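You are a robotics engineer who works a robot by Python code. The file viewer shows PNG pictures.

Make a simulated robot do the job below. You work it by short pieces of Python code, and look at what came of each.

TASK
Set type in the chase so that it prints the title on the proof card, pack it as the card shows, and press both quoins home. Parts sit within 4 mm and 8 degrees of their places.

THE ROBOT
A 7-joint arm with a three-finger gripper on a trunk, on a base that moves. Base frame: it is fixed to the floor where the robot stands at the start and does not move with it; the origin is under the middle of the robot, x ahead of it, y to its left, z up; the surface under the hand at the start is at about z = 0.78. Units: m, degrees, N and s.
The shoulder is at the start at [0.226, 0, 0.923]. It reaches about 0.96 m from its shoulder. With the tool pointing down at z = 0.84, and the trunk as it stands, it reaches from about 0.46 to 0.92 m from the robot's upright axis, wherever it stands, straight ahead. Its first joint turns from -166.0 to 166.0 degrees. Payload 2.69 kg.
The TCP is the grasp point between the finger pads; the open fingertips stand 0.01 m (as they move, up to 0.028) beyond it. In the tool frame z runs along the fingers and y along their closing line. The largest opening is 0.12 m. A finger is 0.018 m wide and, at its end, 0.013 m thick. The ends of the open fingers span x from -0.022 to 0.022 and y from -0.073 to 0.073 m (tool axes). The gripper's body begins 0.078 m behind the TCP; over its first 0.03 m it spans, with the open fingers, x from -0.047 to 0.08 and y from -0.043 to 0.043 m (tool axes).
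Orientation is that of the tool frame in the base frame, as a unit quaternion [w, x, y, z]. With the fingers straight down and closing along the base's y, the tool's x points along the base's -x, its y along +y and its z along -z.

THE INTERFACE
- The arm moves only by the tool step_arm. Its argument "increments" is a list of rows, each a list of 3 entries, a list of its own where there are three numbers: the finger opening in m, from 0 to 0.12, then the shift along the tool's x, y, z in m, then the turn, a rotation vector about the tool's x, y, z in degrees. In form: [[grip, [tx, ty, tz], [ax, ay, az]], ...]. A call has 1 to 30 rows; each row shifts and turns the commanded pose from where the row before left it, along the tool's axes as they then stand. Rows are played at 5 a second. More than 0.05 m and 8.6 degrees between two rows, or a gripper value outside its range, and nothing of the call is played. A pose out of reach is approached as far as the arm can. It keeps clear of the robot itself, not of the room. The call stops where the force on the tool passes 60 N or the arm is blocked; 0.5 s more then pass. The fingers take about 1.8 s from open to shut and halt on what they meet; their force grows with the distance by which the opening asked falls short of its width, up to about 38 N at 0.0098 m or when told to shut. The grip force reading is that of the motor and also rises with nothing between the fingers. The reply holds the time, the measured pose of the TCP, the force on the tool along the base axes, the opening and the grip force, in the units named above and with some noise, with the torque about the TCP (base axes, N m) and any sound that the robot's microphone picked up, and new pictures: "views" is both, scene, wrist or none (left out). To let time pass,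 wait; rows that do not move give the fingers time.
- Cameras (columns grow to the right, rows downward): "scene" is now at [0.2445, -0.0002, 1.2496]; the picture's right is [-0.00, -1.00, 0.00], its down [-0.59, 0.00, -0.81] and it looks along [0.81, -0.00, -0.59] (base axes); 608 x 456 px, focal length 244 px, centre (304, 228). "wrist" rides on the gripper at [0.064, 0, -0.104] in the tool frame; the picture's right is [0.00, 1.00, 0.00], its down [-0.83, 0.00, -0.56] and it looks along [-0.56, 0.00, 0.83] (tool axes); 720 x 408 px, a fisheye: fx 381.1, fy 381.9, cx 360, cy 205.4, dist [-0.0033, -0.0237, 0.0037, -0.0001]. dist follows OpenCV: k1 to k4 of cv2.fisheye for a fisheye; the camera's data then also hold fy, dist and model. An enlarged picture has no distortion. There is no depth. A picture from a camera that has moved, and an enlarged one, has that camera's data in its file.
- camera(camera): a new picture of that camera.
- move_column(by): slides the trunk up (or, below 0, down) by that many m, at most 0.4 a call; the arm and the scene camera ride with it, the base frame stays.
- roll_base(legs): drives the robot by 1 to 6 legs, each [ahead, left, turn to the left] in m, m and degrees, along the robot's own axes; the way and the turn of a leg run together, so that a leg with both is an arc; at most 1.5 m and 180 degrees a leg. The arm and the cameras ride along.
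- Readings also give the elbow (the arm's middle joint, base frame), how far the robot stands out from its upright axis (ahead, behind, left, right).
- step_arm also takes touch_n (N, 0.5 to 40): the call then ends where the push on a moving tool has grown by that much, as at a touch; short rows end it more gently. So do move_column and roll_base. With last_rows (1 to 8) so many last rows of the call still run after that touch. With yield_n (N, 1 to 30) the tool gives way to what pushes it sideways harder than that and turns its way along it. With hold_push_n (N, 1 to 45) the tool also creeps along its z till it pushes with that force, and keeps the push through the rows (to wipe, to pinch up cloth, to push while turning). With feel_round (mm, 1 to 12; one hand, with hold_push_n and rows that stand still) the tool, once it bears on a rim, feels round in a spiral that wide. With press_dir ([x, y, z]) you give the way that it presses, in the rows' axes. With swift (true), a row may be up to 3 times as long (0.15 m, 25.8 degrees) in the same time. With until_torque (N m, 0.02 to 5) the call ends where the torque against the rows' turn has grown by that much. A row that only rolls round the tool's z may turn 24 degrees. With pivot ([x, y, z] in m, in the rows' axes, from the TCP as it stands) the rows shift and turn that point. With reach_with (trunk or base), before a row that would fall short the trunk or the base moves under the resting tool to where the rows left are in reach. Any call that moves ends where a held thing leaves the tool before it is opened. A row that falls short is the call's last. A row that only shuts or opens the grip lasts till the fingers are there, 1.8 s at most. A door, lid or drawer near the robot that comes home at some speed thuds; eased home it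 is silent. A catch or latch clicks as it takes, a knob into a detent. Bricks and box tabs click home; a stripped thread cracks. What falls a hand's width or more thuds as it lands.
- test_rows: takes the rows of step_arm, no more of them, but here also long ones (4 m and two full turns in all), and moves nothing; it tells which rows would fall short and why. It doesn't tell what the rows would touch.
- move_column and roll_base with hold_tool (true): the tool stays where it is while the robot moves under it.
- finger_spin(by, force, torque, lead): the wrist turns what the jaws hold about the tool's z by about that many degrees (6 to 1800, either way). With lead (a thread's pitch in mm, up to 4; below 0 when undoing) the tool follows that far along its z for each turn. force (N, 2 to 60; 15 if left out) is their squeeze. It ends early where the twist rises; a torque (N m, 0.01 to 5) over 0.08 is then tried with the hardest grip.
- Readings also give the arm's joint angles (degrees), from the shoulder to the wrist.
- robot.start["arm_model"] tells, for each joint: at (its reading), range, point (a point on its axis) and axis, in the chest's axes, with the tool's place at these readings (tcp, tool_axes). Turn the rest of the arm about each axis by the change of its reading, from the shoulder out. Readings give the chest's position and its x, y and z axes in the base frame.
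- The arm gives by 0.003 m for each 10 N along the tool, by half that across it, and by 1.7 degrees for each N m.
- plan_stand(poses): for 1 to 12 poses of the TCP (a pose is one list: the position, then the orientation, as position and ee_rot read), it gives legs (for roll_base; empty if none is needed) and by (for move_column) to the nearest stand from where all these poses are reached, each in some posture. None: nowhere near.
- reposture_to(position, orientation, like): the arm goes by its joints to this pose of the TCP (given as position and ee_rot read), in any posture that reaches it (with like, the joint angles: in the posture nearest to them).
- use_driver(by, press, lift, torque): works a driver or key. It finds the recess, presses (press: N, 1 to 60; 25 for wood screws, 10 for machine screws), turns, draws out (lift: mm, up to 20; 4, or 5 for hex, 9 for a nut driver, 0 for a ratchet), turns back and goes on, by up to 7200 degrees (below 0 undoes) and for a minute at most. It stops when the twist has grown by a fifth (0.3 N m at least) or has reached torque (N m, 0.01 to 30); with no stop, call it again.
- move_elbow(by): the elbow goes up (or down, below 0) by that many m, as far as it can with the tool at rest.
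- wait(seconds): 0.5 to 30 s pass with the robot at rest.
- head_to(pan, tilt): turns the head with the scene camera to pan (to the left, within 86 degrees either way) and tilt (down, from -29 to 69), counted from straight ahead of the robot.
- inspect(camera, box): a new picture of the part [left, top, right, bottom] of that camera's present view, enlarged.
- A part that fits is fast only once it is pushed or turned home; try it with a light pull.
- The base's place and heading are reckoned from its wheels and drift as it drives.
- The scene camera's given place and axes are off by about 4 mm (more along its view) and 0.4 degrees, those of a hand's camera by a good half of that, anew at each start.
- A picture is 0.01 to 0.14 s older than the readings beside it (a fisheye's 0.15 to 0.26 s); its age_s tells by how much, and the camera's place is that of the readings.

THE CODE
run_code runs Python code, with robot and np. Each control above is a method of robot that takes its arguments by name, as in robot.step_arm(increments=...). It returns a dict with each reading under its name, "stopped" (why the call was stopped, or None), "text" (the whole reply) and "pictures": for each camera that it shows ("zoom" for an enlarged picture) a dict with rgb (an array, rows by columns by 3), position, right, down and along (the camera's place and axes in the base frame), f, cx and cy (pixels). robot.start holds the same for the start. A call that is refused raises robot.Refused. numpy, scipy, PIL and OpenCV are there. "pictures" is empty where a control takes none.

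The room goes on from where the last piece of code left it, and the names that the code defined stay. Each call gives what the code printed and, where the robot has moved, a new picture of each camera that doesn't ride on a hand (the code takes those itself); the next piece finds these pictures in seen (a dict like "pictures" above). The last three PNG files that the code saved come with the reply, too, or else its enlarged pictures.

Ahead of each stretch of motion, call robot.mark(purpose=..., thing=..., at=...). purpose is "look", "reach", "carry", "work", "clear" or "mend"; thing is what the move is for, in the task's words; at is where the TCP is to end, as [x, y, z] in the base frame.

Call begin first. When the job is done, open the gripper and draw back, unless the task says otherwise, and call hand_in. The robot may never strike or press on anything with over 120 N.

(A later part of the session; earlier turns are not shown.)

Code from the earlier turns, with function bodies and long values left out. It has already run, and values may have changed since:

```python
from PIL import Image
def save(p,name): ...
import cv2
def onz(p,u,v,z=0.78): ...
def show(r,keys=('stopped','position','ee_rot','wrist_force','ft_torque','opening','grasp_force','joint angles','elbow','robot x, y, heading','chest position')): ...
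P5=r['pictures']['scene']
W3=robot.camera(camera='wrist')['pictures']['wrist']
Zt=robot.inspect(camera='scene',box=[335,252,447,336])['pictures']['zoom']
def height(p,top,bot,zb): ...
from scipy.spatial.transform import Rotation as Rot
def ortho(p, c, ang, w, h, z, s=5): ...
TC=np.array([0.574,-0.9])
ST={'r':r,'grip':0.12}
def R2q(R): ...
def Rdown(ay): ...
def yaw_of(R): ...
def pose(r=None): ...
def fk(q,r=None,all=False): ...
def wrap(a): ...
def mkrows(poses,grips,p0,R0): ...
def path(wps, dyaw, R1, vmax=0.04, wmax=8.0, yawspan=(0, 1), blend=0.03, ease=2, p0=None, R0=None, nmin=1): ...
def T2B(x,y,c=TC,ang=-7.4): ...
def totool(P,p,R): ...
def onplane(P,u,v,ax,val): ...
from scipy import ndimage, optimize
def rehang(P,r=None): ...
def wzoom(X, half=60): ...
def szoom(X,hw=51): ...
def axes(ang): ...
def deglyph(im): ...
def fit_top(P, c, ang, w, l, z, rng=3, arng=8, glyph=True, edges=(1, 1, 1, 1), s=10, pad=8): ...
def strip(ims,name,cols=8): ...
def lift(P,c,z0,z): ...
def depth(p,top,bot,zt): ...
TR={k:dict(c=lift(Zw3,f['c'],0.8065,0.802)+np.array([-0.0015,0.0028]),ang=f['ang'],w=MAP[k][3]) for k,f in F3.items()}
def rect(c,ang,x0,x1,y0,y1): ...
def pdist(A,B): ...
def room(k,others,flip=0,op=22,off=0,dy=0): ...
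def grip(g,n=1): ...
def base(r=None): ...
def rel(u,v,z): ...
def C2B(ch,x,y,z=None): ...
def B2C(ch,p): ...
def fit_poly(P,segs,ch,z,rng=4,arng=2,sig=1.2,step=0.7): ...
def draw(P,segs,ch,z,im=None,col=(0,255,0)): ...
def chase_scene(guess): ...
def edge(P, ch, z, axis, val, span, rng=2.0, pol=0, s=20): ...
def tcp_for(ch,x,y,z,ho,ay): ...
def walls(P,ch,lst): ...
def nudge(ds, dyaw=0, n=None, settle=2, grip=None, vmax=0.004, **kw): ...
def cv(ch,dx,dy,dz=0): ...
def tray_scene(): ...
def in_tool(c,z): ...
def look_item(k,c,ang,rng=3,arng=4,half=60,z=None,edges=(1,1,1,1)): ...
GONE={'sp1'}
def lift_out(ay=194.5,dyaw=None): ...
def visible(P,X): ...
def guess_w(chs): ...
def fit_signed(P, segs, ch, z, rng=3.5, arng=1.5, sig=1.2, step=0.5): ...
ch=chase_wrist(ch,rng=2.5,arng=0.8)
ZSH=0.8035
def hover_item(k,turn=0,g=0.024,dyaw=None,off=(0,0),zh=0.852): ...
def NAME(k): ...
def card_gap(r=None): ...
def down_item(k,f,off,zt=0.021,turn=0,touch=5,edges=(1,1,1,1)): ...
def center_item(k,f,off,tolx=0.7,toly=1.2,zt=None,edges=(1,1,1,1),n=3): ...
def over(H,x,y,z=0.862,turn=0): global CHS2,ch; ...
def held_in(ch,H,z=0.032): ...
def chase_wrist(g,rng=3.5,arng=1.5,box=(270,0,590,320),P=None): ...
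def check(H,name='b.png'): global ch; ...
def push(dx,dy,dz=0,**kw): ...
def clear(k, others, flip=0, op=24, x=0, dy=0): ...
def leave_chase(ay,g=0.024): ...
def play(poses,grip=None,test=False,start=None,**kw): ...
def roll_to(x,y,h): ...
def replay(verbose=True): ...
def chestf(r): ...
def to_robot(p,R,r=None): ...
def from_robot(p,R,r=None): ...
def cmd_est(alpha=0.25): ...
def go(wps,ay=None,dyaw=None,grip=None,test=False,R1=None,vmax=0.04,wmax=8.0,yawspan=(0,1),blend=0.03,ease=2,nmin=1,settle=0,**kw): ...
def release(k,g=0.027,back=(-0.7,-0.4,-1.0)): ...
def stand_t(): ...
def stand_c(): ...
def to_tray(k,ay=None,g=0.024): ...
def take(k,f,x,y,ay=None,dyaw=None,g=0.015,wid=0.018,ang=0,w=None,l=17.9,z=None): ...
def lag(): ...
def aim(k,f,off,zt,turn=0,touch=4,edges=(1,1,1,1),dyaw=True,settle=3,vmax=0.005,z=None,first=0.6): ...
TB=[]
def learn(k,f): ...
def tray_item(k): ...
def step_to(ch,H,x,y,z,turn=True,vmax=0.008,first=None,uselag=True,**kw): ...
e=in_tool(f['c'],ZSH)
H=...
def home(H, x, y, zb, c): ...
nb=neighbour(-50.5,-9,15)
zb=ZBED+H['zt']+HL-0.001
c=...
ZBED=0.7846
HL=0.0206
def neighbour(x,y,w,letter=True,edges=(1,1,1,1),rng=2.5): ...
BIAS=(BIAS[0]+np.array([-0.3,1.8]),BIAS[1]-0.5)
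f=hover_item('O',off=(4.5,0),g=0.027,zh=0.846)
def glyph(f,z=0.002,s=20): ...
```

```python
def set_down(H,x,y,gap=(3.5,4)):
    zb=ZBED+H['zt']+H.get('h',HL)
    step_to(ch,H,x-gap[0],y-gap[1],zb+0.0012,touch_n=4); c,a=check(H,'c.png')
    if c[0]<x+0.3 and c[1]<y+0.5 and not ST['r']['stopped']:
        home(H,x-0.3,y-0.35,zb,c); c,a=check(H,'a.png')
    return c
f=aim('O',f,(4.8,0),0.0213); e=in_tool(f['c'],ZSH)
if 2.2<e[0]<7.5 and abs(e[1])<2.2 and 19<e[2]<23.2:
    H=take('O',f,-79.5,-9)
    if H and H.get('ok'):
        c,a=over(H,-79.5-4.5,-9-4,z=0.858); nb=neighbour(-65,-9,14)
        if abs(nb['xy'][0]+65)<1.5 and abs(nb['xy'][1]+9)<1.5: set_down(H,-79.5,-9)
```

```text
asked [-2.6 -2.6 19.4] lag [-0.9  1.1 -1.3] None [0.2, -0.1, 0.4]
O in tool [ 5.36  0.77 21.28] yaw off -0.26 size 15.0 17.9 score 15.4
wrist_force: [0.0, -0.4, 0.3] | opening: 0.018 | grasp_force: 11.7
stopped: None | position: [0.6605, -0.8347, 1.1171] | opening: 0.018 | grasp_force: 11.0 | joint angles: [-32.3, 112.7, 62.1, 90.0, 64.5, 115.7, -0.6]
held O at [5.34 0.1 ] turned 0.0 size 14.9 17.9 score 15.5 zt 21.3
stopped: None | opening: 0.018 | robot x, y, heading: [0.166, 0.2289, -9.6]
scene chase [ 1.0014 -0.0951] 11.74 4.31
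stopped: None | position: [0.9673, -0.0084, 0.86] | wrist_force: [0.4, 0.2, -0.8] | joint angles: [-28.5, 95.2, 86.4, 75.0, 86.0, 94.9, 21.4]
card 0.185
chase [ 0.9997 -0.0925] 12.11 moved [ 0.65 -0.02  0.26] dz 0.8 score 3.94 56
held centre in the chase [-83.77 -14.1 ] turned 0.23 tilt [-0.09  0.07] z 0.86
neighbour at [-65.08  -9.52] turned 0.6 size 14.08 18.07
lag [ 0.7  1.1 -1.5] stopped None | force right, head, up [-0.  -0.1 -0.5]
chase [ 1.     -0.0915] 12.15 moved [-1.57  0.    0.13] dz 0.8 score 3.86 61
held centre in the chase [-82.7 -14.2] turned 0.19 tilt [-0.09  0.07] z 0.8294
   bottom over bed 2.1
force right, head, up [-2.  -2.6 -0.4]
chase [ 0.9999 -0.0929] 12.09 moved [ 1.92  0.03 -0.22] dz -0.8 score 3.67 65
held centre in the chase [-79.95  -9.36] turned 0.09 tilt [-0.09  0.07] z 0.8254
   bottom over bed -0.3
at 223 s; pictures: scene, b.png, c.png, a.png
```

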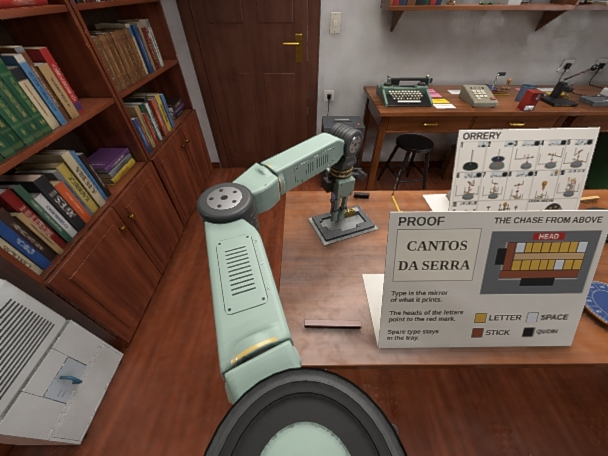

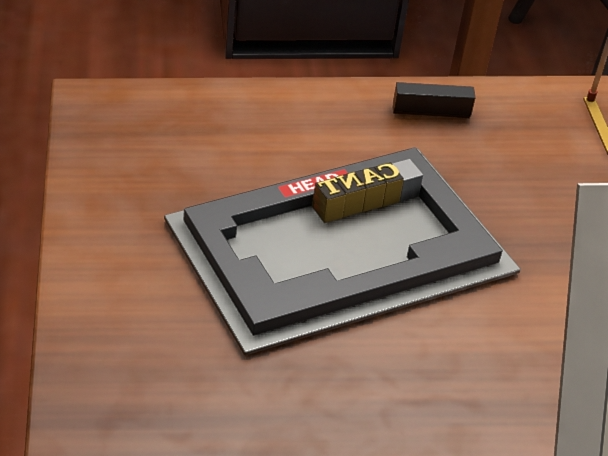

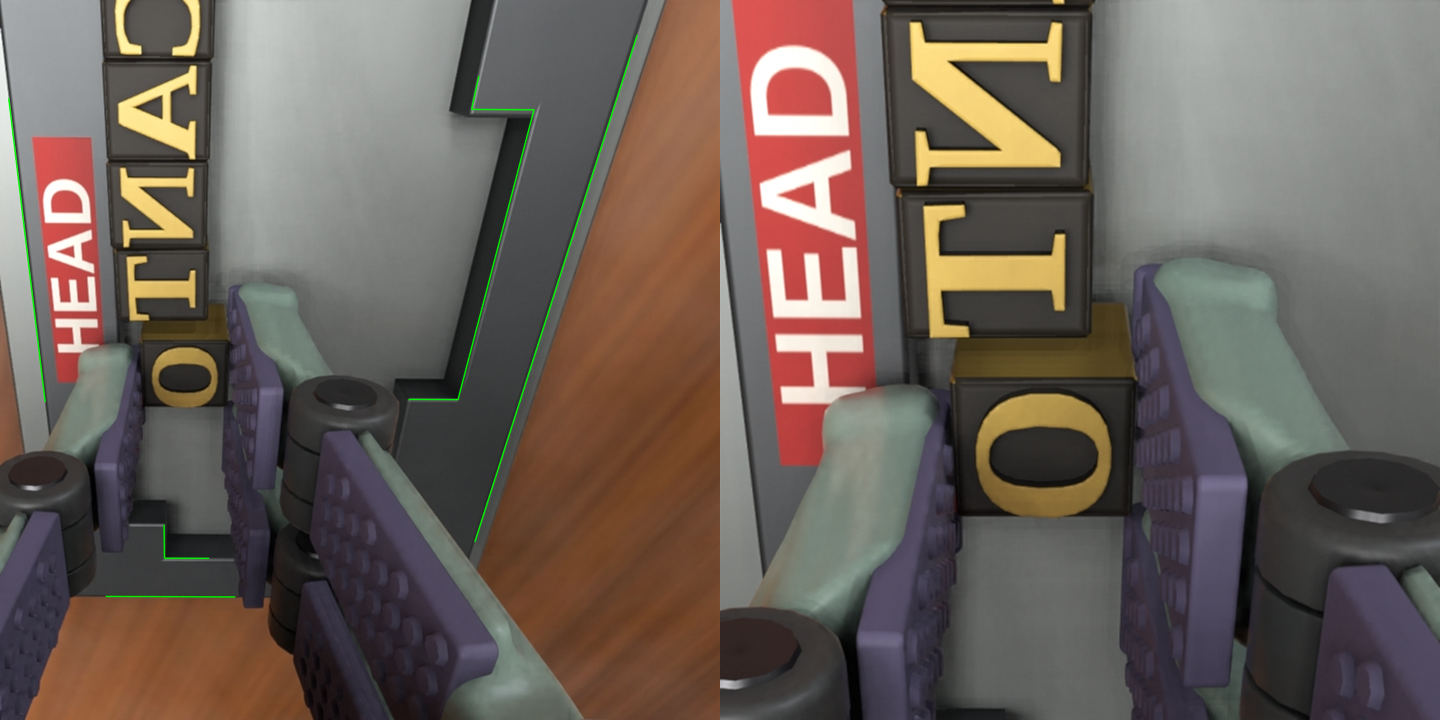

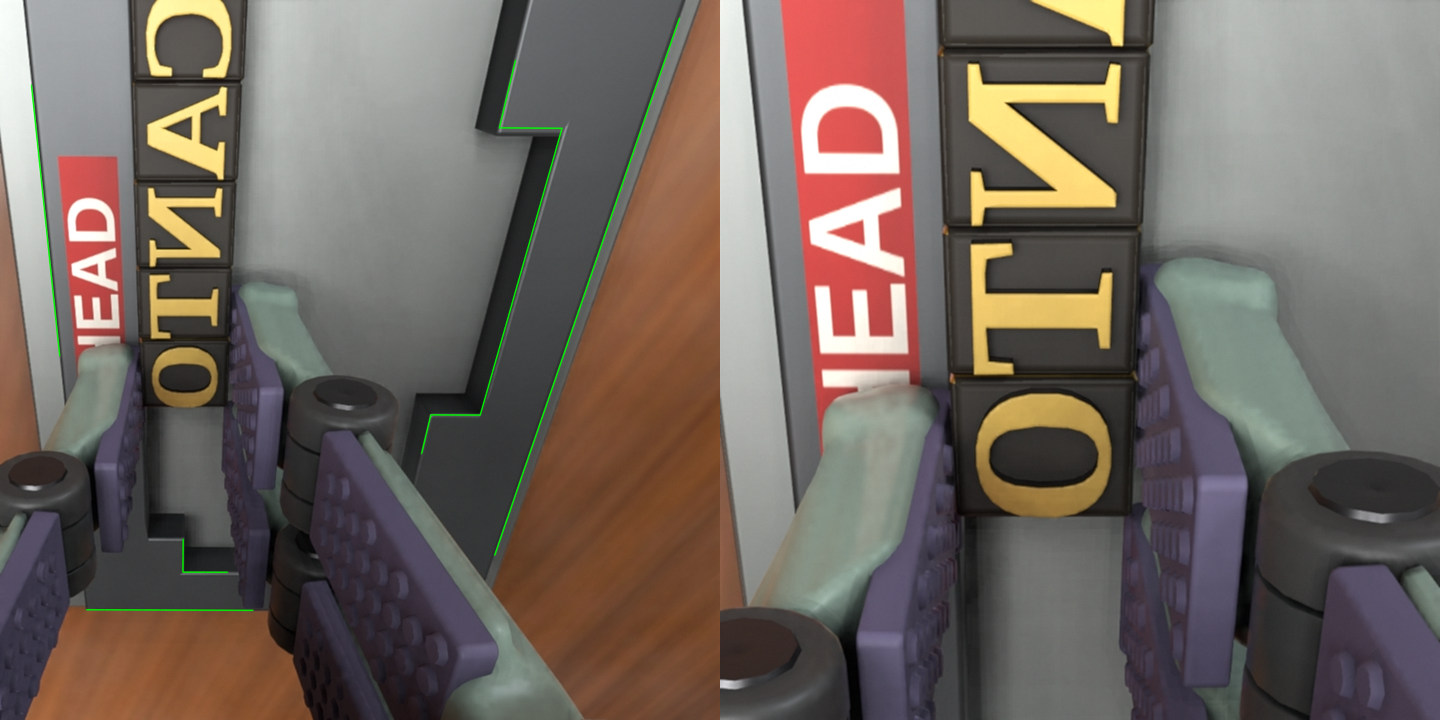

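```python
def tomap(X): rt,up=axes(-7.4); d=(np.asarray(X)[:2]-TC)*1000; return np.round([d@rt,d@up],1)
im=np.asarray(P5['rgb']).astype(np.uint8)[190:340,400:580]; Image.fromarray(im).resize((1080,900),Image.BICUBIC).save('a.png')
b=onz(P5,429.5,243,0.783); print('rod foot',tomap(b),height(P5,(438,212),(429.5,243),0.783))
b=onz(W3,160,156,0.783); print(tomap(b))
left=[j for j in TR if j not in GONE and j!='sp2']
for x in (0,1,2,3,4): print(x,[(t,clear('S1',left,180+t,x=x,op=23)[0]) for t in (-8,-4,0,4,8)])
```

```text
rod foot [171.  177.7] (np.float64(0.05), np.float64(19.8))
[154.7 161.4]
0 [(-8, (4.7, 'thumb', 'A2')), (-4, (3.4, 'thumb', 'A2')), (0, (2.2, 'thumb', 'A2')), (4, (0.8, 'thumb', 'A2')), (8, (-0.6, 'thumb', 'A2'))]
1 [(-8, (3.7, 'thumb', 'A2')), (-4, (2.4, 'thumb', 'A2')), (0, (1.2, 'thumb', 'A2')), (4, (-0.2, 'thumb', 'A2')), (8, (-1.6, 'thumb', 'A2'))]
2 [(-8, (2.7, 'thumb', 'A2')), (-4, (1.4, 'thumb', 'A2')), (0, (0.2, 'thumb', 'A2')), (4, (-1.2, 'thumb', 'A2')), (8, (-2.6, 'thumb', 'A2'))]
3 [(-8, (1.7, 'thumb', 'A2')), (-4, (0.4, 'thumb', 'A2')), (0, (-0.8, 'thumb', 'A2')), (4, (-2.2, 'thumb', 'A2')), (8, (-3.6, 'thumb', 'A2'))]
4 [(-8, (0.7, 'thumb', 'A2')), (-4, (-0.6, 'thumb', 'A2')), (0, (-1.8, 'thumb', 'A2')), (4, (-3.2, 'thumb', 'A2')), (8, (-4.6, 'thumb', 'A2'))]
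at 223 s; pictures: a.png
```

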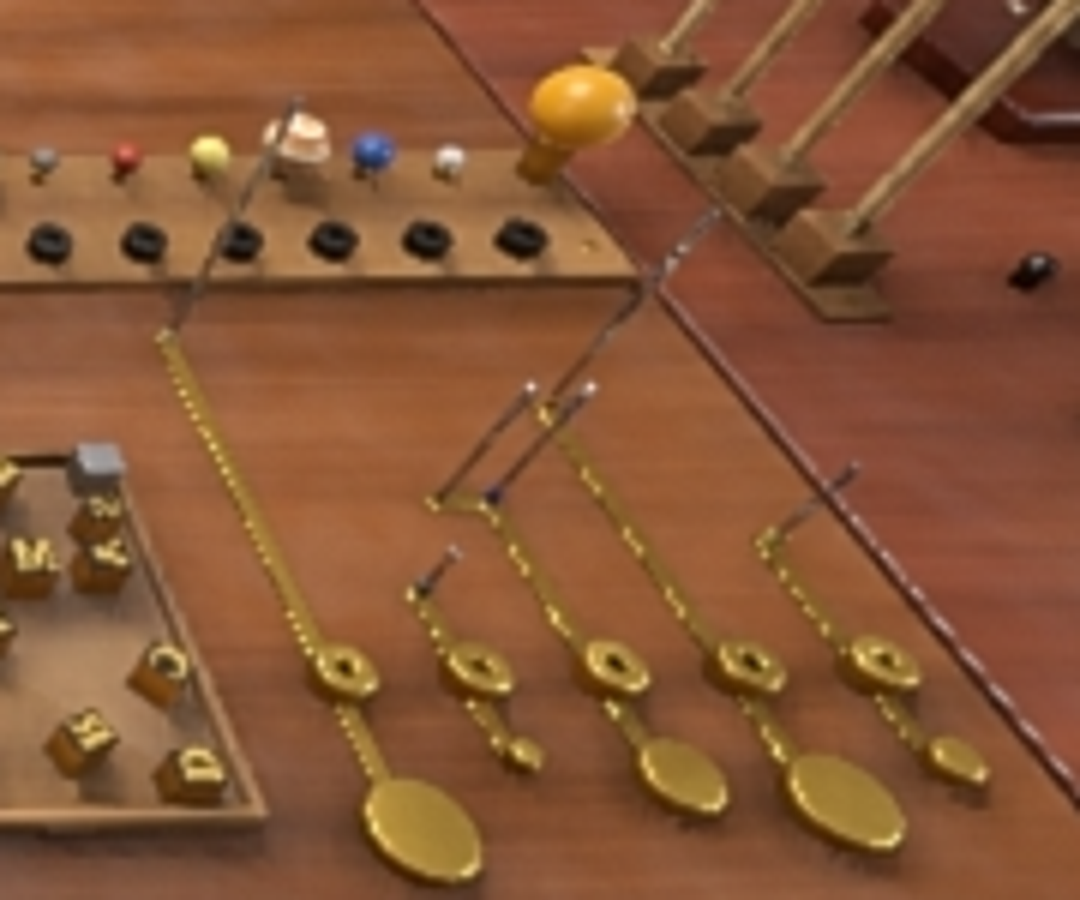

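```python
TR['sp2']['ang']+=180; TR['S1']['ang']+=180; ZSP=0.8012
def look_item(k,c,ang,rng=3,arng=4,half=60,z=None,edges=(1,1,1,1)):
    sp=k[:2]=='sp'; z=z or (ZSP if sp else ZSH); P=wzoom([*c,z],half); w=TR[k]['w']
    f=fit_top(P,c,ang,w-(0.5 if sp else 0.1),17.4 if sp else 17.9,z,rng=rng,arng=arng,glyph=not sp,edges=edges,pad=14); f['P']=P
    print(k,'in tool',in_tool(f['c'],z).round(2),'yaw off',round(wrap(f['ang']+180-yaw_of(pose()[1])),2),'size',round(f['w'],2),round(f['l'],2),'score',round(f['score'],1)); return f
release('O',back=(-0.4,-0.4,0)); to_tray('sp2',g=0.027); f=hover_item('sp2',off=(1.0,0),g=0.027,zh=0.846); learn('sp2',f)
```

```text
wrist_force: [0.5, 0.1, 0.4] | opening: 0.0265
stopped: None | position: [0.7946, -0.0166, 1.1155] | joint angles: [-37.1, 120.6, 68.9, 90.6, 57.4, 107.7, -66.2]
stopped: None | robot x, y, heading: [0.0112, -0.6102, -11.1]
tray match 0.77 shift [-49.9233  -8.6275] turn -3.0
stopped: None | position: [0.5789, -1.0087, 0.8462] | wrist_force: [-0.3, 0.1, -0.1] | opening: 0.0265 | joint angles: [-17.2, 103.0, 92.4, 103.1, 77.5, 84.7, -87.5]
sp2 in tool [-0.75  3.07 45.01] yaw off 0.25 size 14.6 17.8 score 19.1
map error [-1.4 -0.9]
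at 237 s; pictures: scene, c.png, b.png, a.png
```

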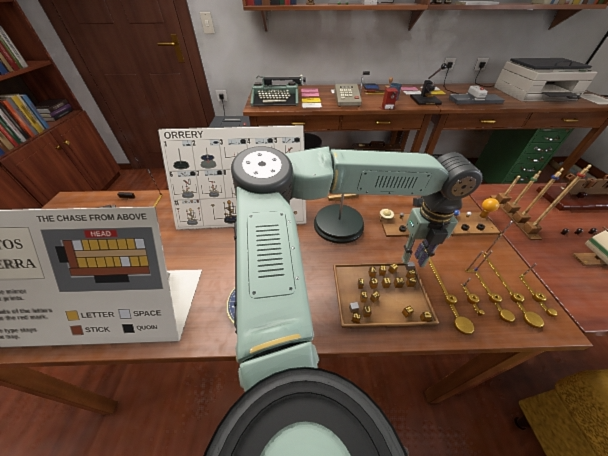

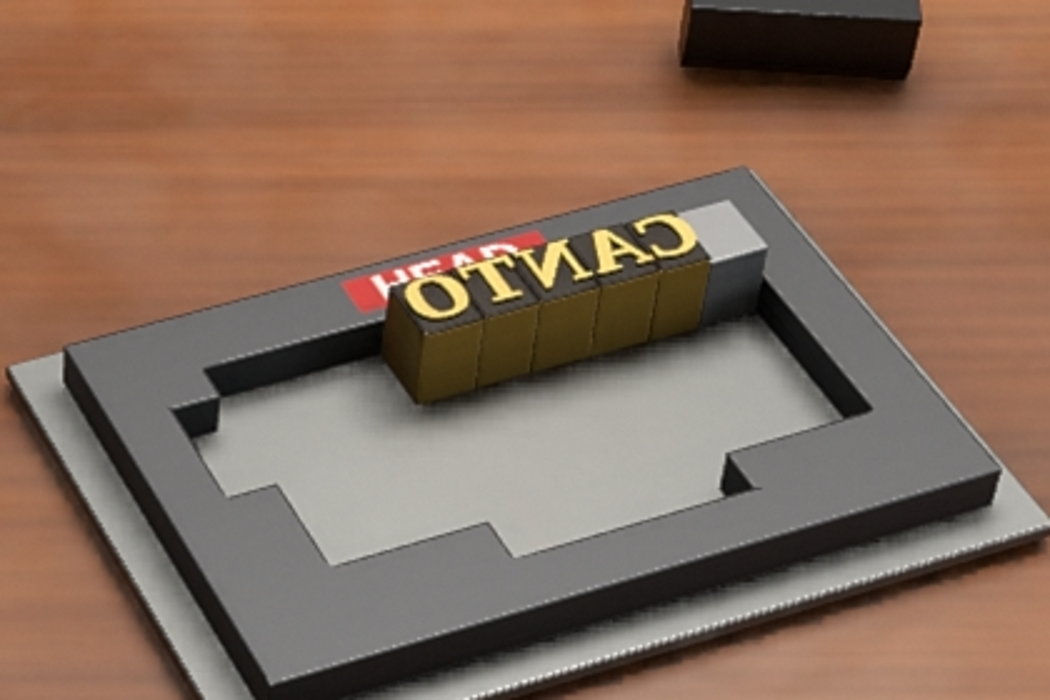

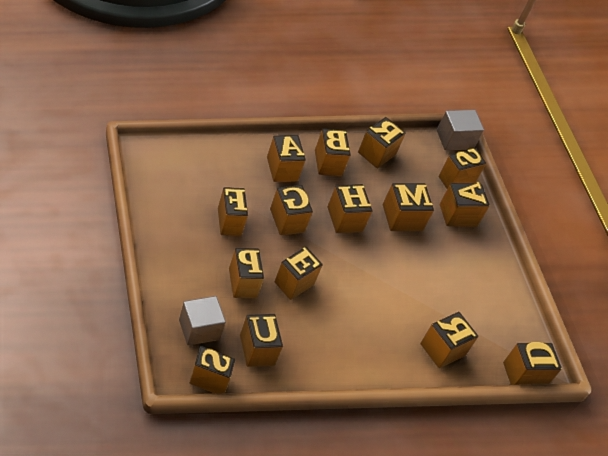

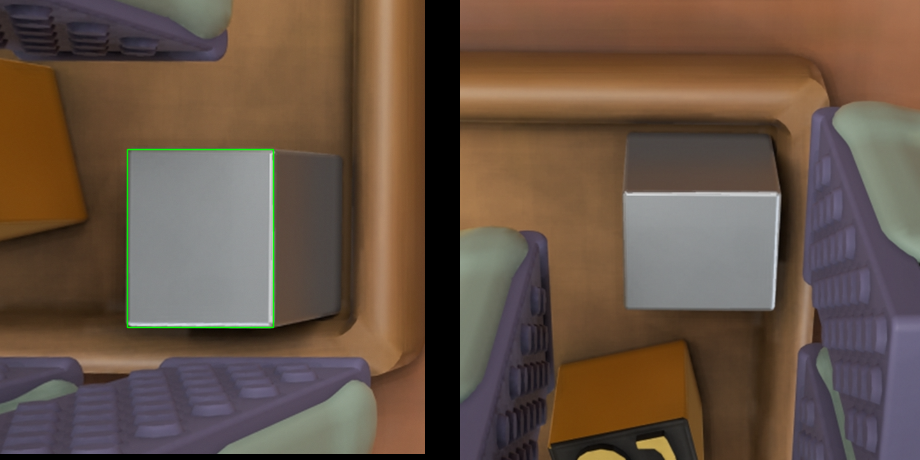

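```python
def tray_scene():
    P=szoom([*ST.get('tc',TC),0.80],70); a0=ST['trayT'][3]
    ref=cv2.cvtColor(ortho(Zt,T2B(-10,-5),-7.4,230,180,0.802,2),cv2.COLOR_RGB2GRAY); c0=T2B(-10,-5); g=ST.get('tc',c0); best=None
    for a in a0+np.arange(-3,3.01,0.25):
        im=cv2.cvtColor(ortho(P,g,-7.4+a,310,260,0.802,2),cv2.COLOR_RGB2GRAY); m=cv2.matchTemplate(im,ref,cv2.TM_CCOEFF_NORMED); _,v,_,loc=cv2.minMaxLoc(m)
        if best is None or v>best[0]: best=(v,a,loc)
    v,a,loc=best; c1=T2B((loc[0]-80)/2,-(loc[1]-80)/2,g,-7.4+a); ST['tc']=c1
    Rz=Rot.from_euler('z',a,degrees=True).as_matrix()[:2,:2]; ST['trayT']=(c0,c1,Rz,a); print('tray match',round(v,2),'shift',1000*(c1-c0),'turn',a); return P
def over(H,x,y,z=0.858,turn=0):
    global CHS2,ch
    CHS2,P=chase_scene(CHS2); print('scene chase',CHS2['o'],round(CHS2['ang'],2),round(CHS2['score'],2)); save(P,'b.png')
    if CHS2['score']<3.3: print('poor fit'); return None,None
    g=guess_w(CHS2); ay=g['ang']+180+turn-H['dang']; h=tcp_for(g,x,y,z,H['ho'],ay)
    r=go([h+[-0.02,0.005,0.12],h+[0,0,0.04],h],ay=ay,blend=0.06,settle=3); show(r,('stopped','position','wrist_force','joint angles'))
    ch=chase_wrist(g); Image.fromarray(ch['im']).save('a.png'); H['turn']=turn; return held_in(ch,H)
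f=aim('sp2',f,(1.0,0),0.022,z=ZSP); e=in_tool(f['c'],ZSP)
if -1.5<e[0]<5 and abs(e[1])<2.2 and 20.5<e[2]<24 and not ST['r']['stopped']:
    H=take('sp2',f,-108.3,-9,z=ZSP,w=14.6,l=17.7)
    if H and H.get('ok'):
        H['h']=0.0185; c,a=over(H,-108.3-1,-9-4,z=0.858); nb=neighbour(-79.5,-9,15)
        if abs(nb['xy'][0]+79.5)<1.5 and abs(nb['xy'][1]+9)<1.5: set_down(H,-108.0,-9,gap=(1,4))
```

```text
asked [-1.8  3.1 23. ] lag [-0.7 -0.   0.2] None [-0.6, -0.3, -0.1]
sp2 in tool [-0.04  0.47 22.2 ] yaw off 0.25 size 14.73 17.9 score 17.4
wrist_force: [-0.2, -0.1, 0.0] | opening: 0.018 | grasp_force: 11.9
stopped: None | position: [0.6309, -0.871, 1.1164] | opening: 0.018 | grasp_force: 11.9 | joint angles: [-33.0, 114.2, 63.6, 89.8, 63.3, 113.8, -1.4]
held sp2 at [ 0.02 -0.23] turned 0.42 size 14.75 17.58 score 14.0 zt 22.2
stopped: None | opening: 0.018 | robot x, y, heading: [0.1868, 0.2579, -11.8]
scene chase [ 1.0031 -0.1083] 11.03 4.3
stopped: None | position: [0.965, -0.0036, 0.8579] | wrist_force: [0.1, 0.0, 0.5] | joint angles: [-30.5, 95.9, 87.4, 78.8, 84.5, 93.4, 18.7]
chase [ 1.0008 -0.1062] 11.15 moved [ 1.06 -0.27 -0.04] dz 0.4 score 4.3 52
held centre in the chase [-107.36  -15.09] turned 0.14 tilt [-0.04 -0.41] z 0.8579
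neighbour at [-79.26  -9.37] turned 0.5 size 15.02 17.74
lag [1.1 2.1 0.1] stopped None | force right, head, up [-0.4 -0.6 -0.6]
chase [ 1.0009 -0.1057] 11.12 moved [-0.84  0.17  0.03] dz 0.4 score 4.09 55
held centre in the chase [-111.12  -12.36] turned 0.17 tilt [-0.04 -0.41] z 0.8266
   bottom over bed 0.9
force right, head, up [-1.1 -2.4 -1.2]
chase [ 1.0011 -0.1047] 11.21 moved [-0.6   0.42 -0.01] dz -0.4 score 3.79 55
held centre in the chase [-107.93   -8.8 ] turned 0.07 tilt [-0.22 -0.26] z 0.8254
   bottom over bed 0.5
at 256 s; pictures: scene, b.png, c.png, a.png
```

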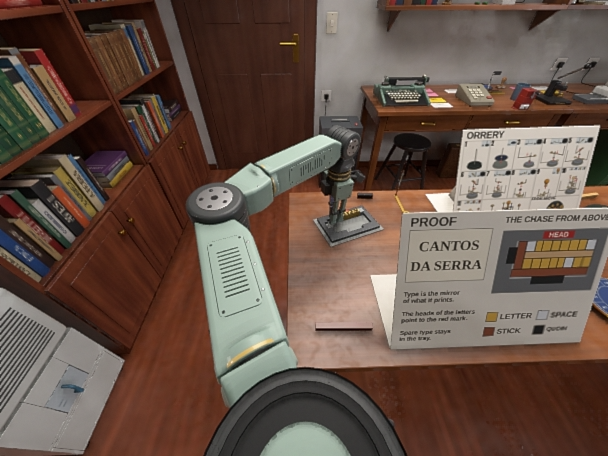

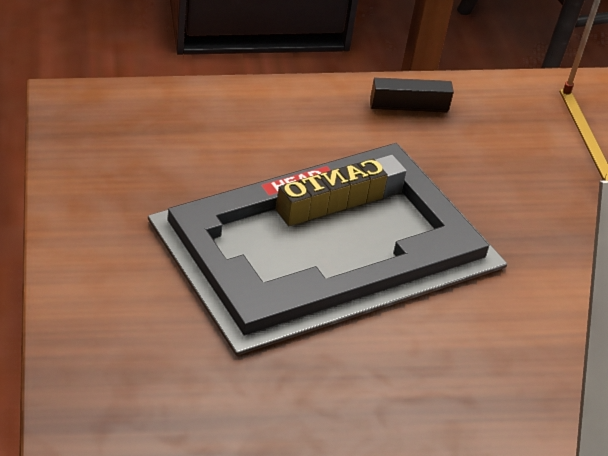

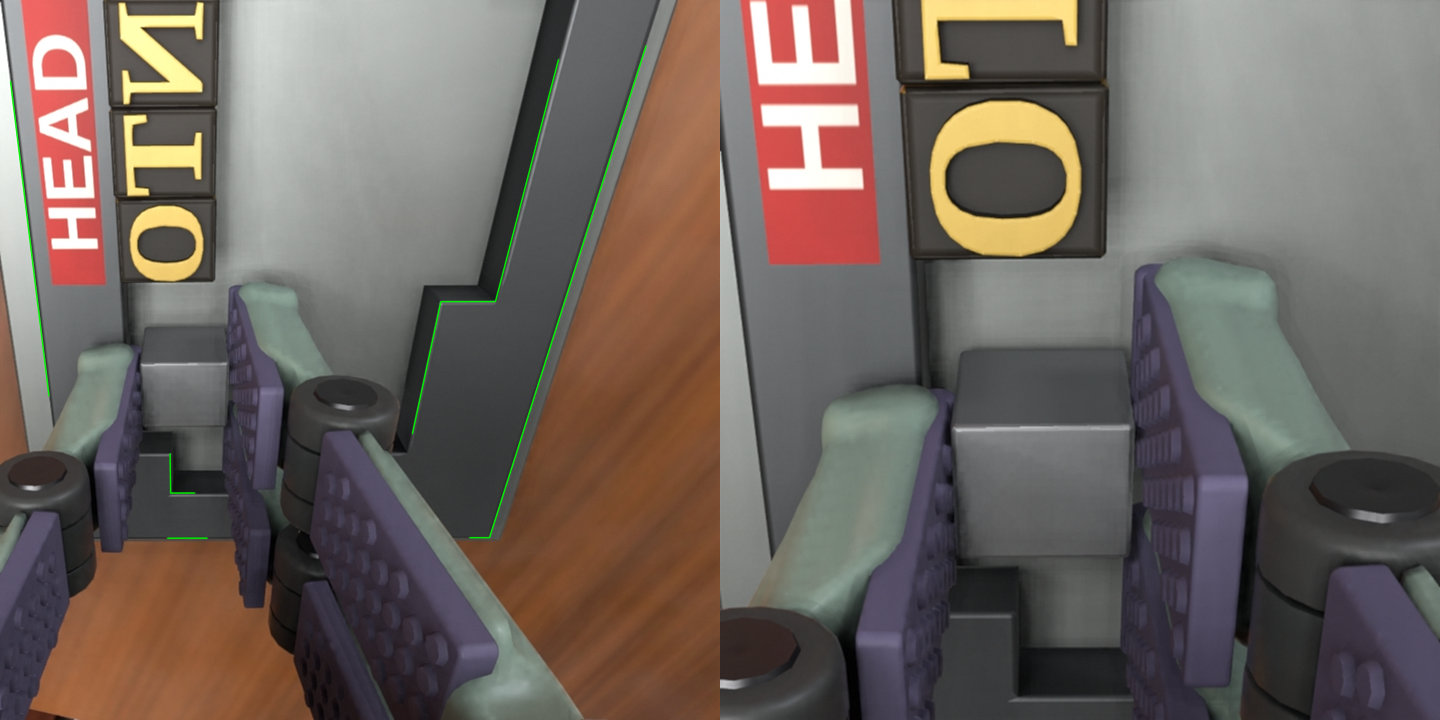

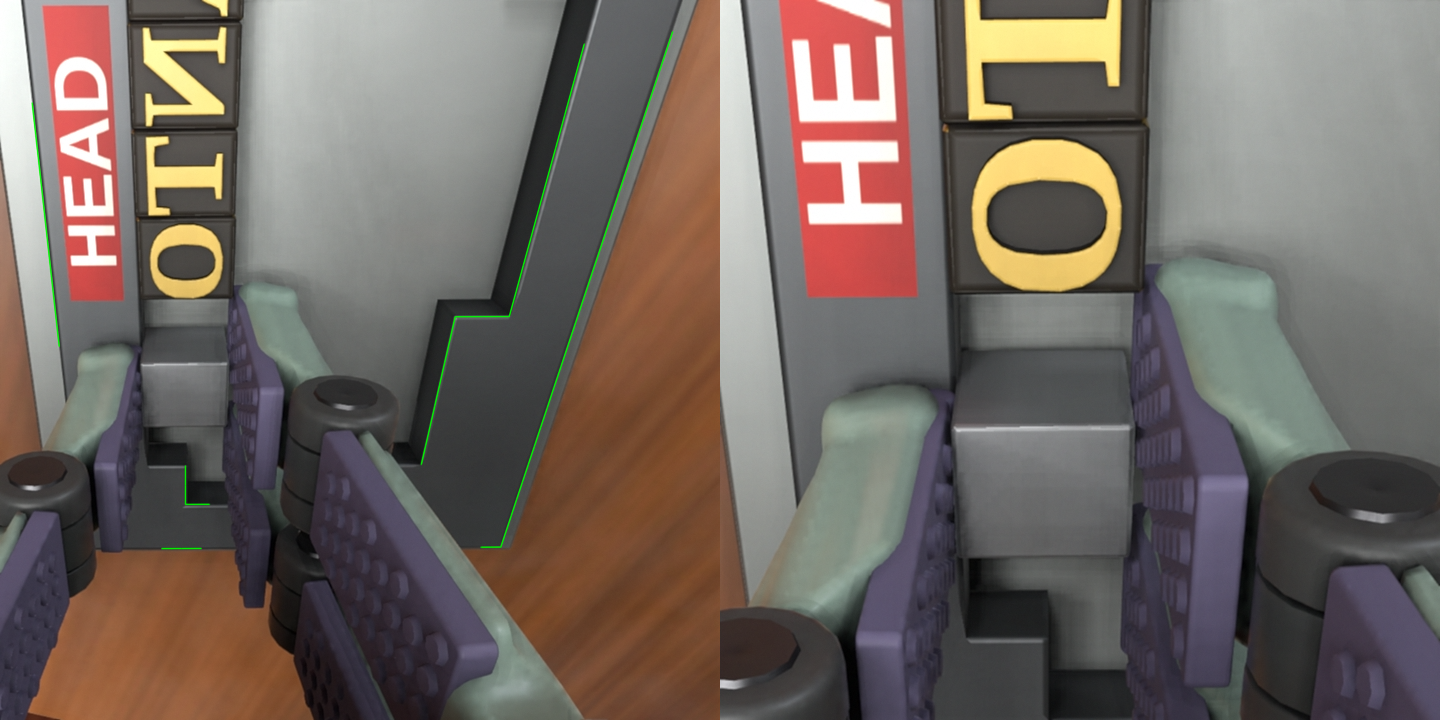

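```python
release('sp2',back=(-0.5,-0.5,-0.5)); to_tray('S1',g=0.025); f=hover_item('S1',off=(0,0),g=0.025,zh=0.843); learn('S1',f)
Image.fromarray(glyph(f)).save('b.png')
```

```text
wrist_force: [0.2, 0.8, 0.4] | opening: 0.0265
stopped: None | position: [0.8038, -0.0135, 1.1129] | joint angles: [-36.6, 121.3, 69.8, 90.2, 57.1, 107.0, -81.6]
stopped: None | robot x, y, heading: [0.0136, -0.5745, -10.5]
tray match 0.75 shift [-57.5718  -8.6489] turn -3.75
stopped: None | position: [0.5456, -1.0009, 0.8413] | wrist_force: [0.0, 0.7, -0.6] | opening: 0.0253 | joint angles: [-11.4, 104.6, 94.2, 104.2, 76.8, 82.4, -106.5]
S1 in tool [-2.95 -2.87 37.79] yaw off -0.62 size 10.94 17.89 score 15.5
map error [-0.3  0.5]
glyph centre (right, head) 0.05 0.0 size [13.05  9.05] unlike its half turn 0.327
width of upper, lower half 7.95 9.0
at 270 s; pictures: scene, c.png, a.png, b.png
```

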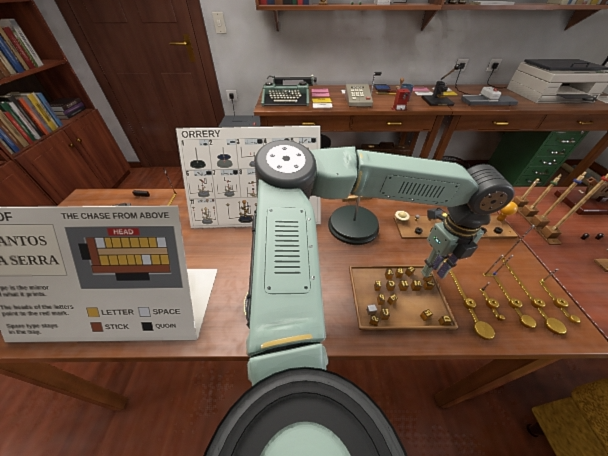

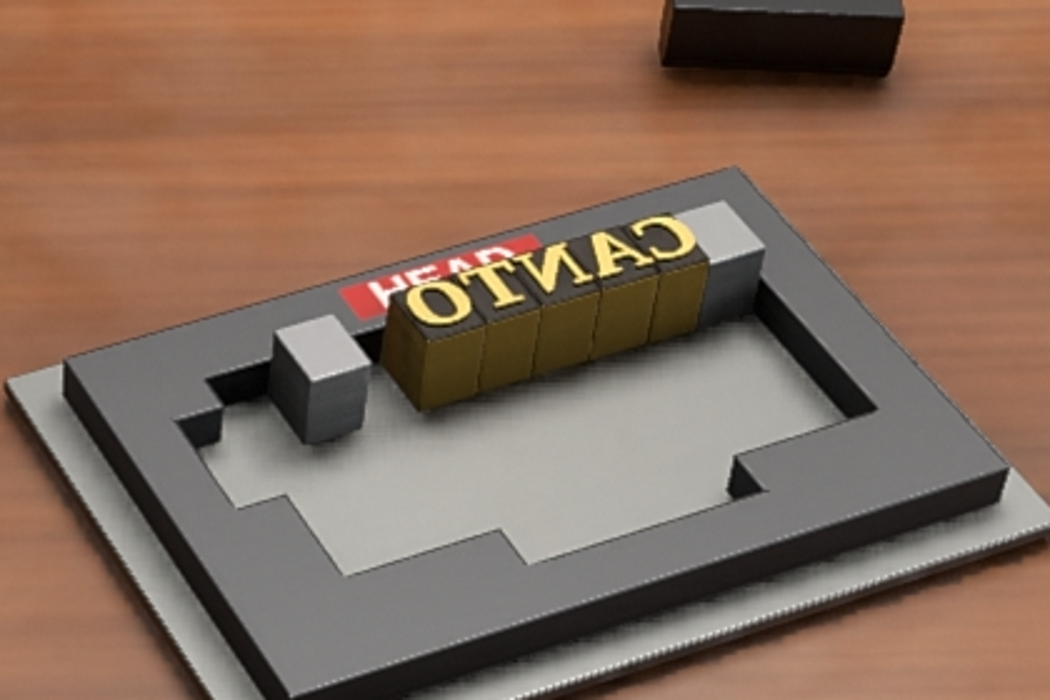

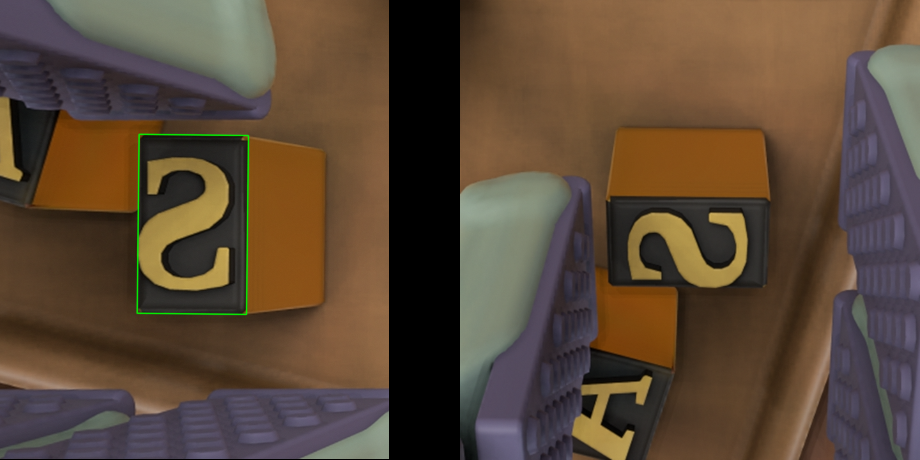

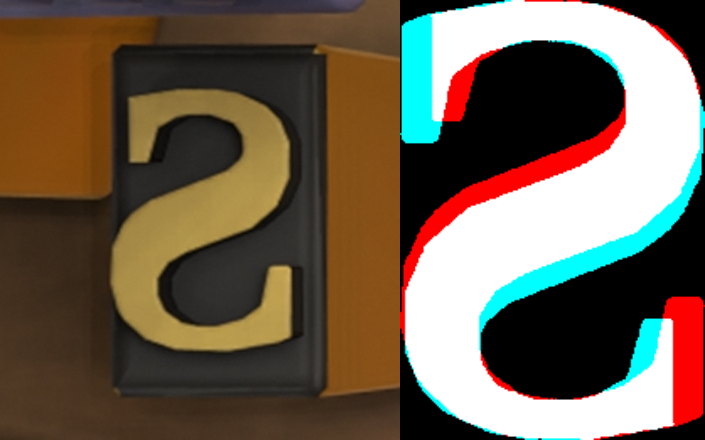

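```python
f=aim('S1',f,(-3.0,0),0.0233); e=in_tool(f['c'],ZSH)
if -5<e[0]<-1.7 and abs(e[1])<2.2 and 22<e[2]<24.4 and not ST['r']['stopped']:
    H=take('S1',f,-92.5,-9)
    if H and H.get('ok'):
        c,a=over(H,-94,-9-3,z=0.857); nb=neighbour(-79.5,-9,15)
```

```text
asked [ 0.  -2.9 14.5] lag [-2.1 -1.7 -1.3] None [-0.8, -0.5, -0.4]
S1 in tool [-3.36  0.49 22.5 ] yaw off -0.16 size 10.9 17.8 score 14.9
wrist_force: [-0.3, -0.9, -0.5] | opening: 0.0177 | grasp_force: 7.8
stopped: None | position: [0.634, -0.832, 1.1159] | opening: 0.0177 | grasp_force: 8.1 | joint angles: [-31.8, 112.7, 62.2, 90.4, 64.4, 115.3, -1.9]
held S1 at [-3.38  0.  ] turned -0.0 size 10.9 17.9 score 14.8 zt 22.5
stopped: None | opening: 0.0177 | robot x, y, heading: [0.1723, 0.2229, -10.1]
scene chase [ 1.002  -0.1131] 10.49 4.31
stopped: None | position: [0.9699, -0.0219, 0.8565] | wrist_force: [0.5, 0.3, 0.2] | joint angles: [-28.0, 94.8, 86.5, 74.2, 86.3, 94.7, 22.4]
chase [ 1.0009 -0.109 ] 10.99 moved [-0.17  0.69  0.26] dz 0.0 score 3.88 57
held centre in the chase [-94.91 -13.77] turned -0.11 tilt [-0.02  0.16] z 0.8565
neighbour at [-79.18  -9.45] turned 0.0 size 15.0 17.8
at 286 s; pictures: scene, c.png, b.png, a.png
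```

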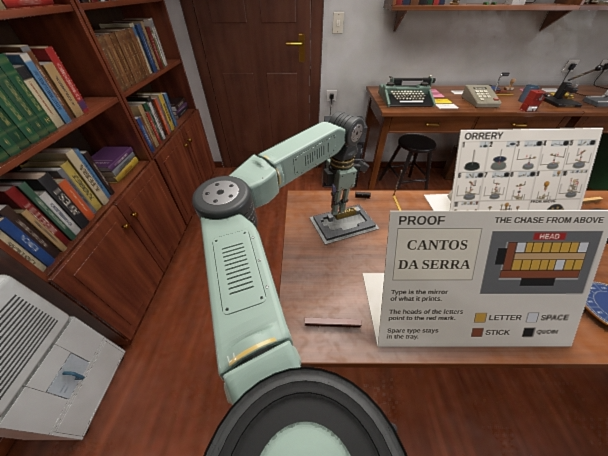

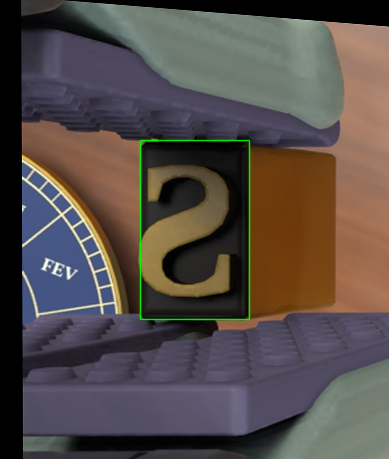

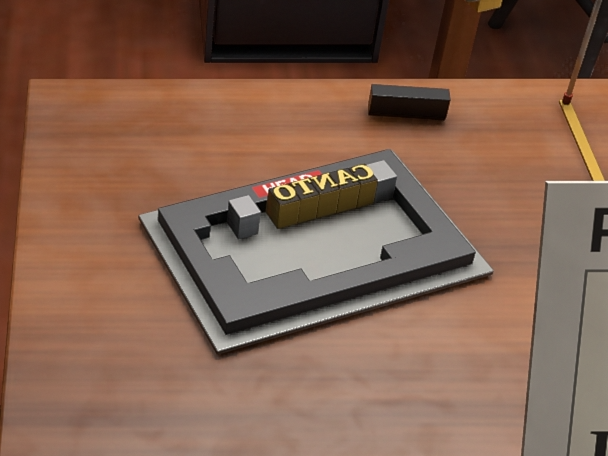

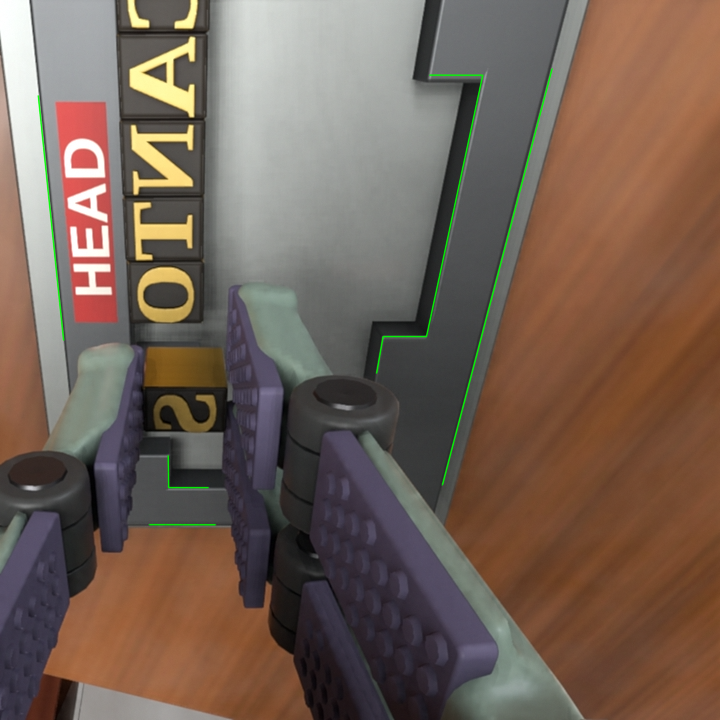

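```python
zb=ZBED+H['zt']+HL
step_to(ch,H,-94.3,-11.2,zb+0.0225,touch_n=4,vmax=0.004); c,a=check(H,'c.png')
if abs(c[0]+94.3)<1.3 and -13<c[1]<-9.8:
    step_to(ch,H,-94.2,-11.0,zb+0.0085,touch_n=3,vmax=0.004,uselag=False,turn=False); c,a=check(H,'a.png')
```

```text
lag [ 1.1 -0.5  0.4] stopped None | force right, head, up [ 0.   0.7 -1.3]
chase [ 1.0014 -0.1103] 10.73 moved [ 0.91  0.58 -0.17] dz 0.4 score 3.77 55
held centre in the chase [-95.76 -11.64] turned 0.14 tilt [ 0. -0.] z 0.8498
   bottom over bed 21.7
at 287 s; pictures: scene, c.png
```

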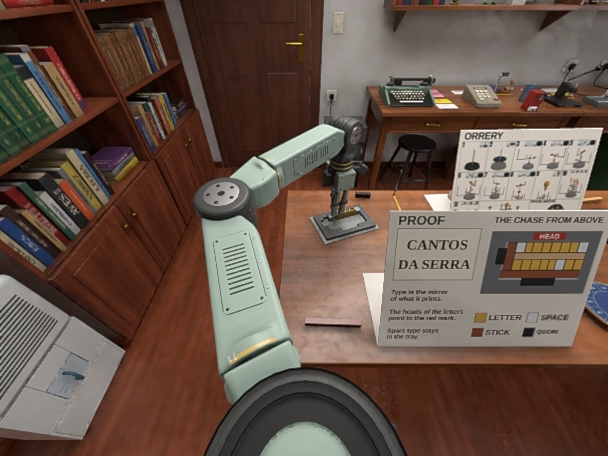

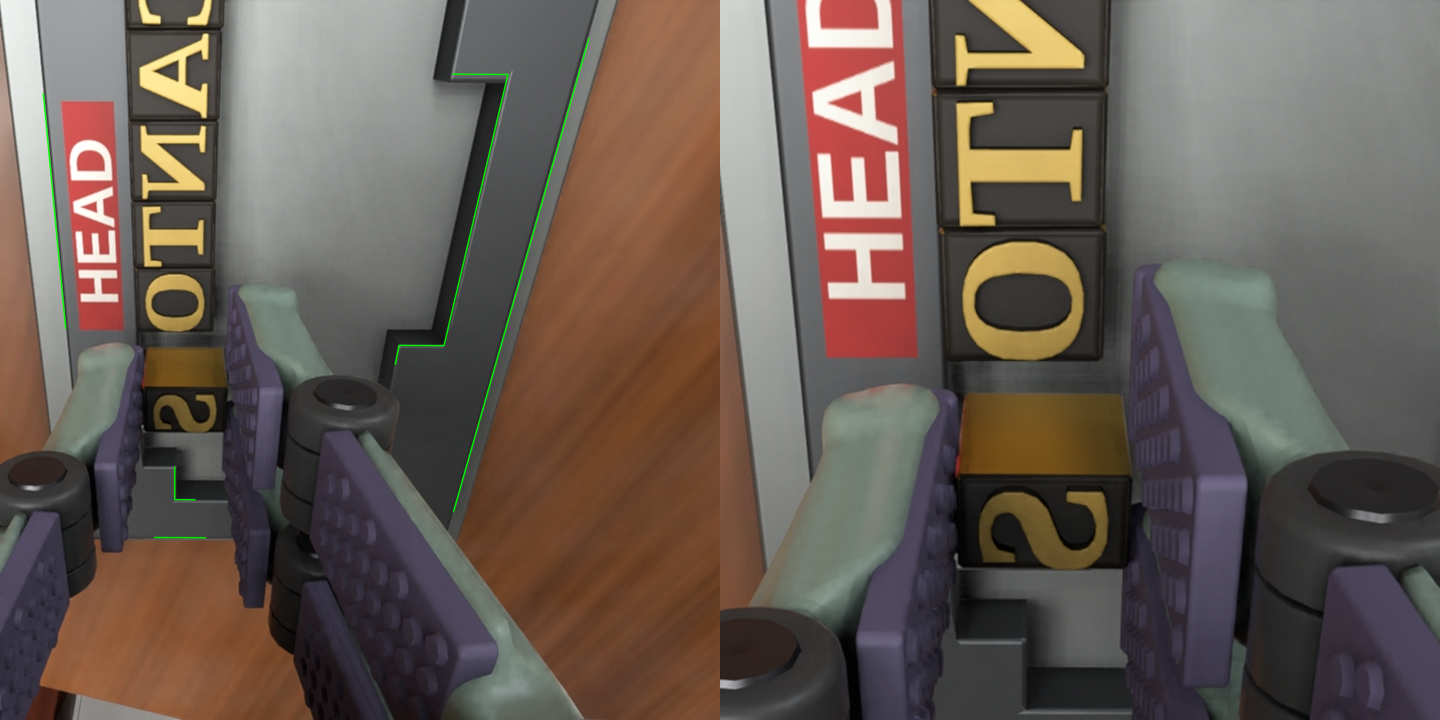

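```python
r=nudge([cv(ch,1.9,0.5,-1.5),cv(ch,0,0,-11.5)],vmax=0.003,settle=3,touch_n=3); print(r['stopped'],r['wrist_force']); c,a=check(H,'a.png')
```

```text
None [0.2, 0.5, -1.6]
chase [ 1.0005 -0.11  ] 10.77 moved [-1.   -1.12  0.19] dz 0.8 score 3.75 57
held centre in the chase [-93.84 -10.25] turned 0.11 tilt [ 0. -0.] z 0.838
   bottom over bed 9.5
at 289 s; pictures: scene, a.png
```

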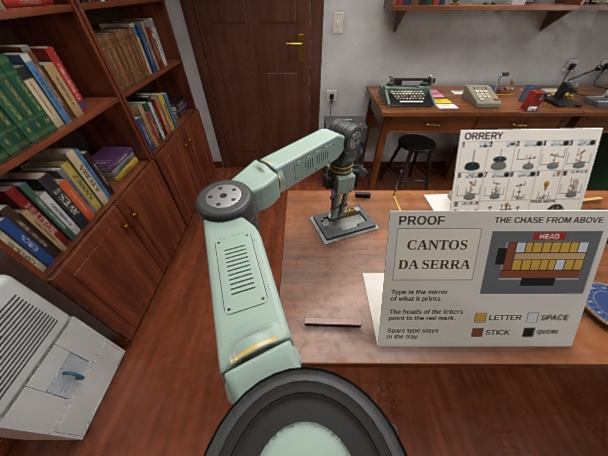

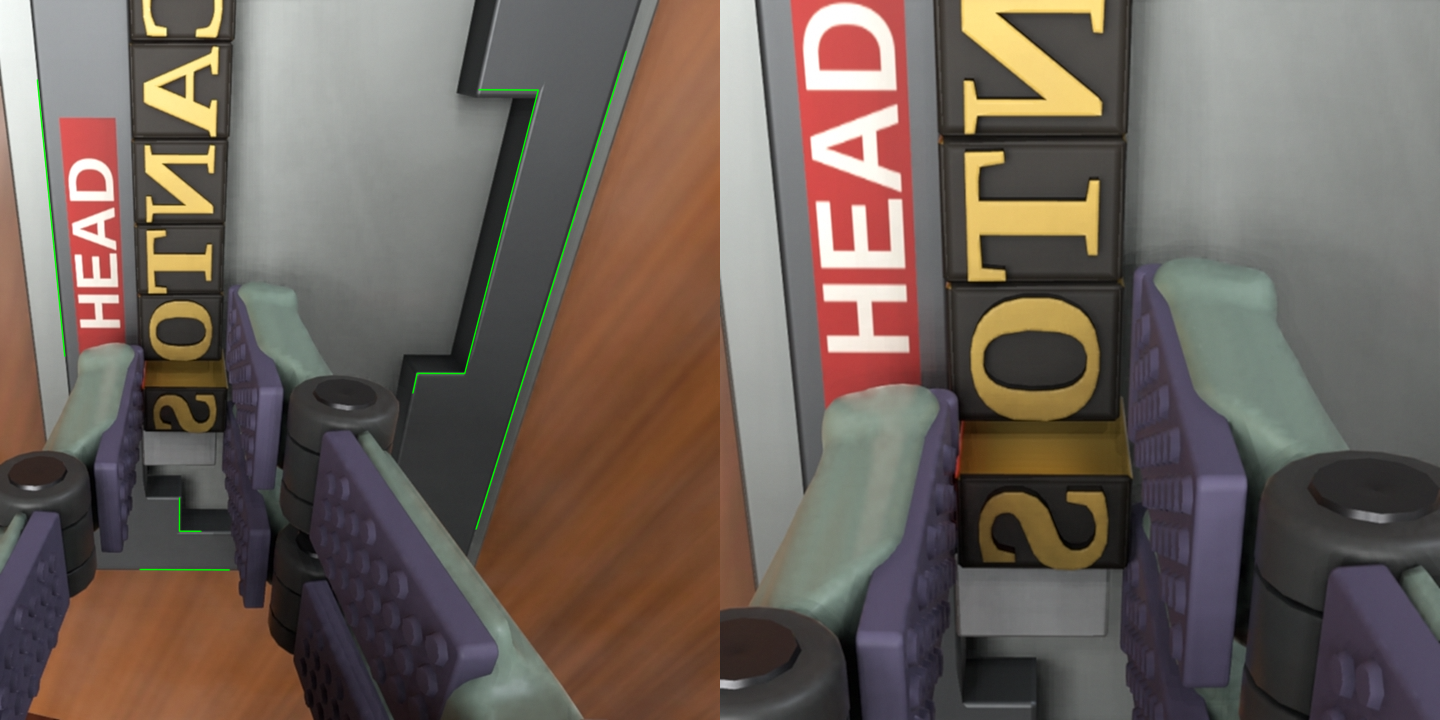

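```python
r=nudge([cv(ch,0.5,0.5,-1.5),cv(ch,0,0,-4.5)],vmax=0.001,settle=2,touch_n=3); print(r['stopped'],r['wrist_force']); c,a=check(H,'a.png')
```

```text
stopped in row 7: the force on the tool changed by as much as was asked; the commanded pose now lies on the row's line, as far along as the tool got [-0.2, -0.3, 0.3]
chase [ 1.0003 -0.1095] 10.83 moved [-0.46 -0.17  0.06] dz 0.0 score 3.86 60
held centre in the chase [-93.01 -11.05] turned 0.04 tilt [ 0. -0.] z 0.8339
   bottom over bed 6.2
at 290 s; pictures: scene, a.png
```

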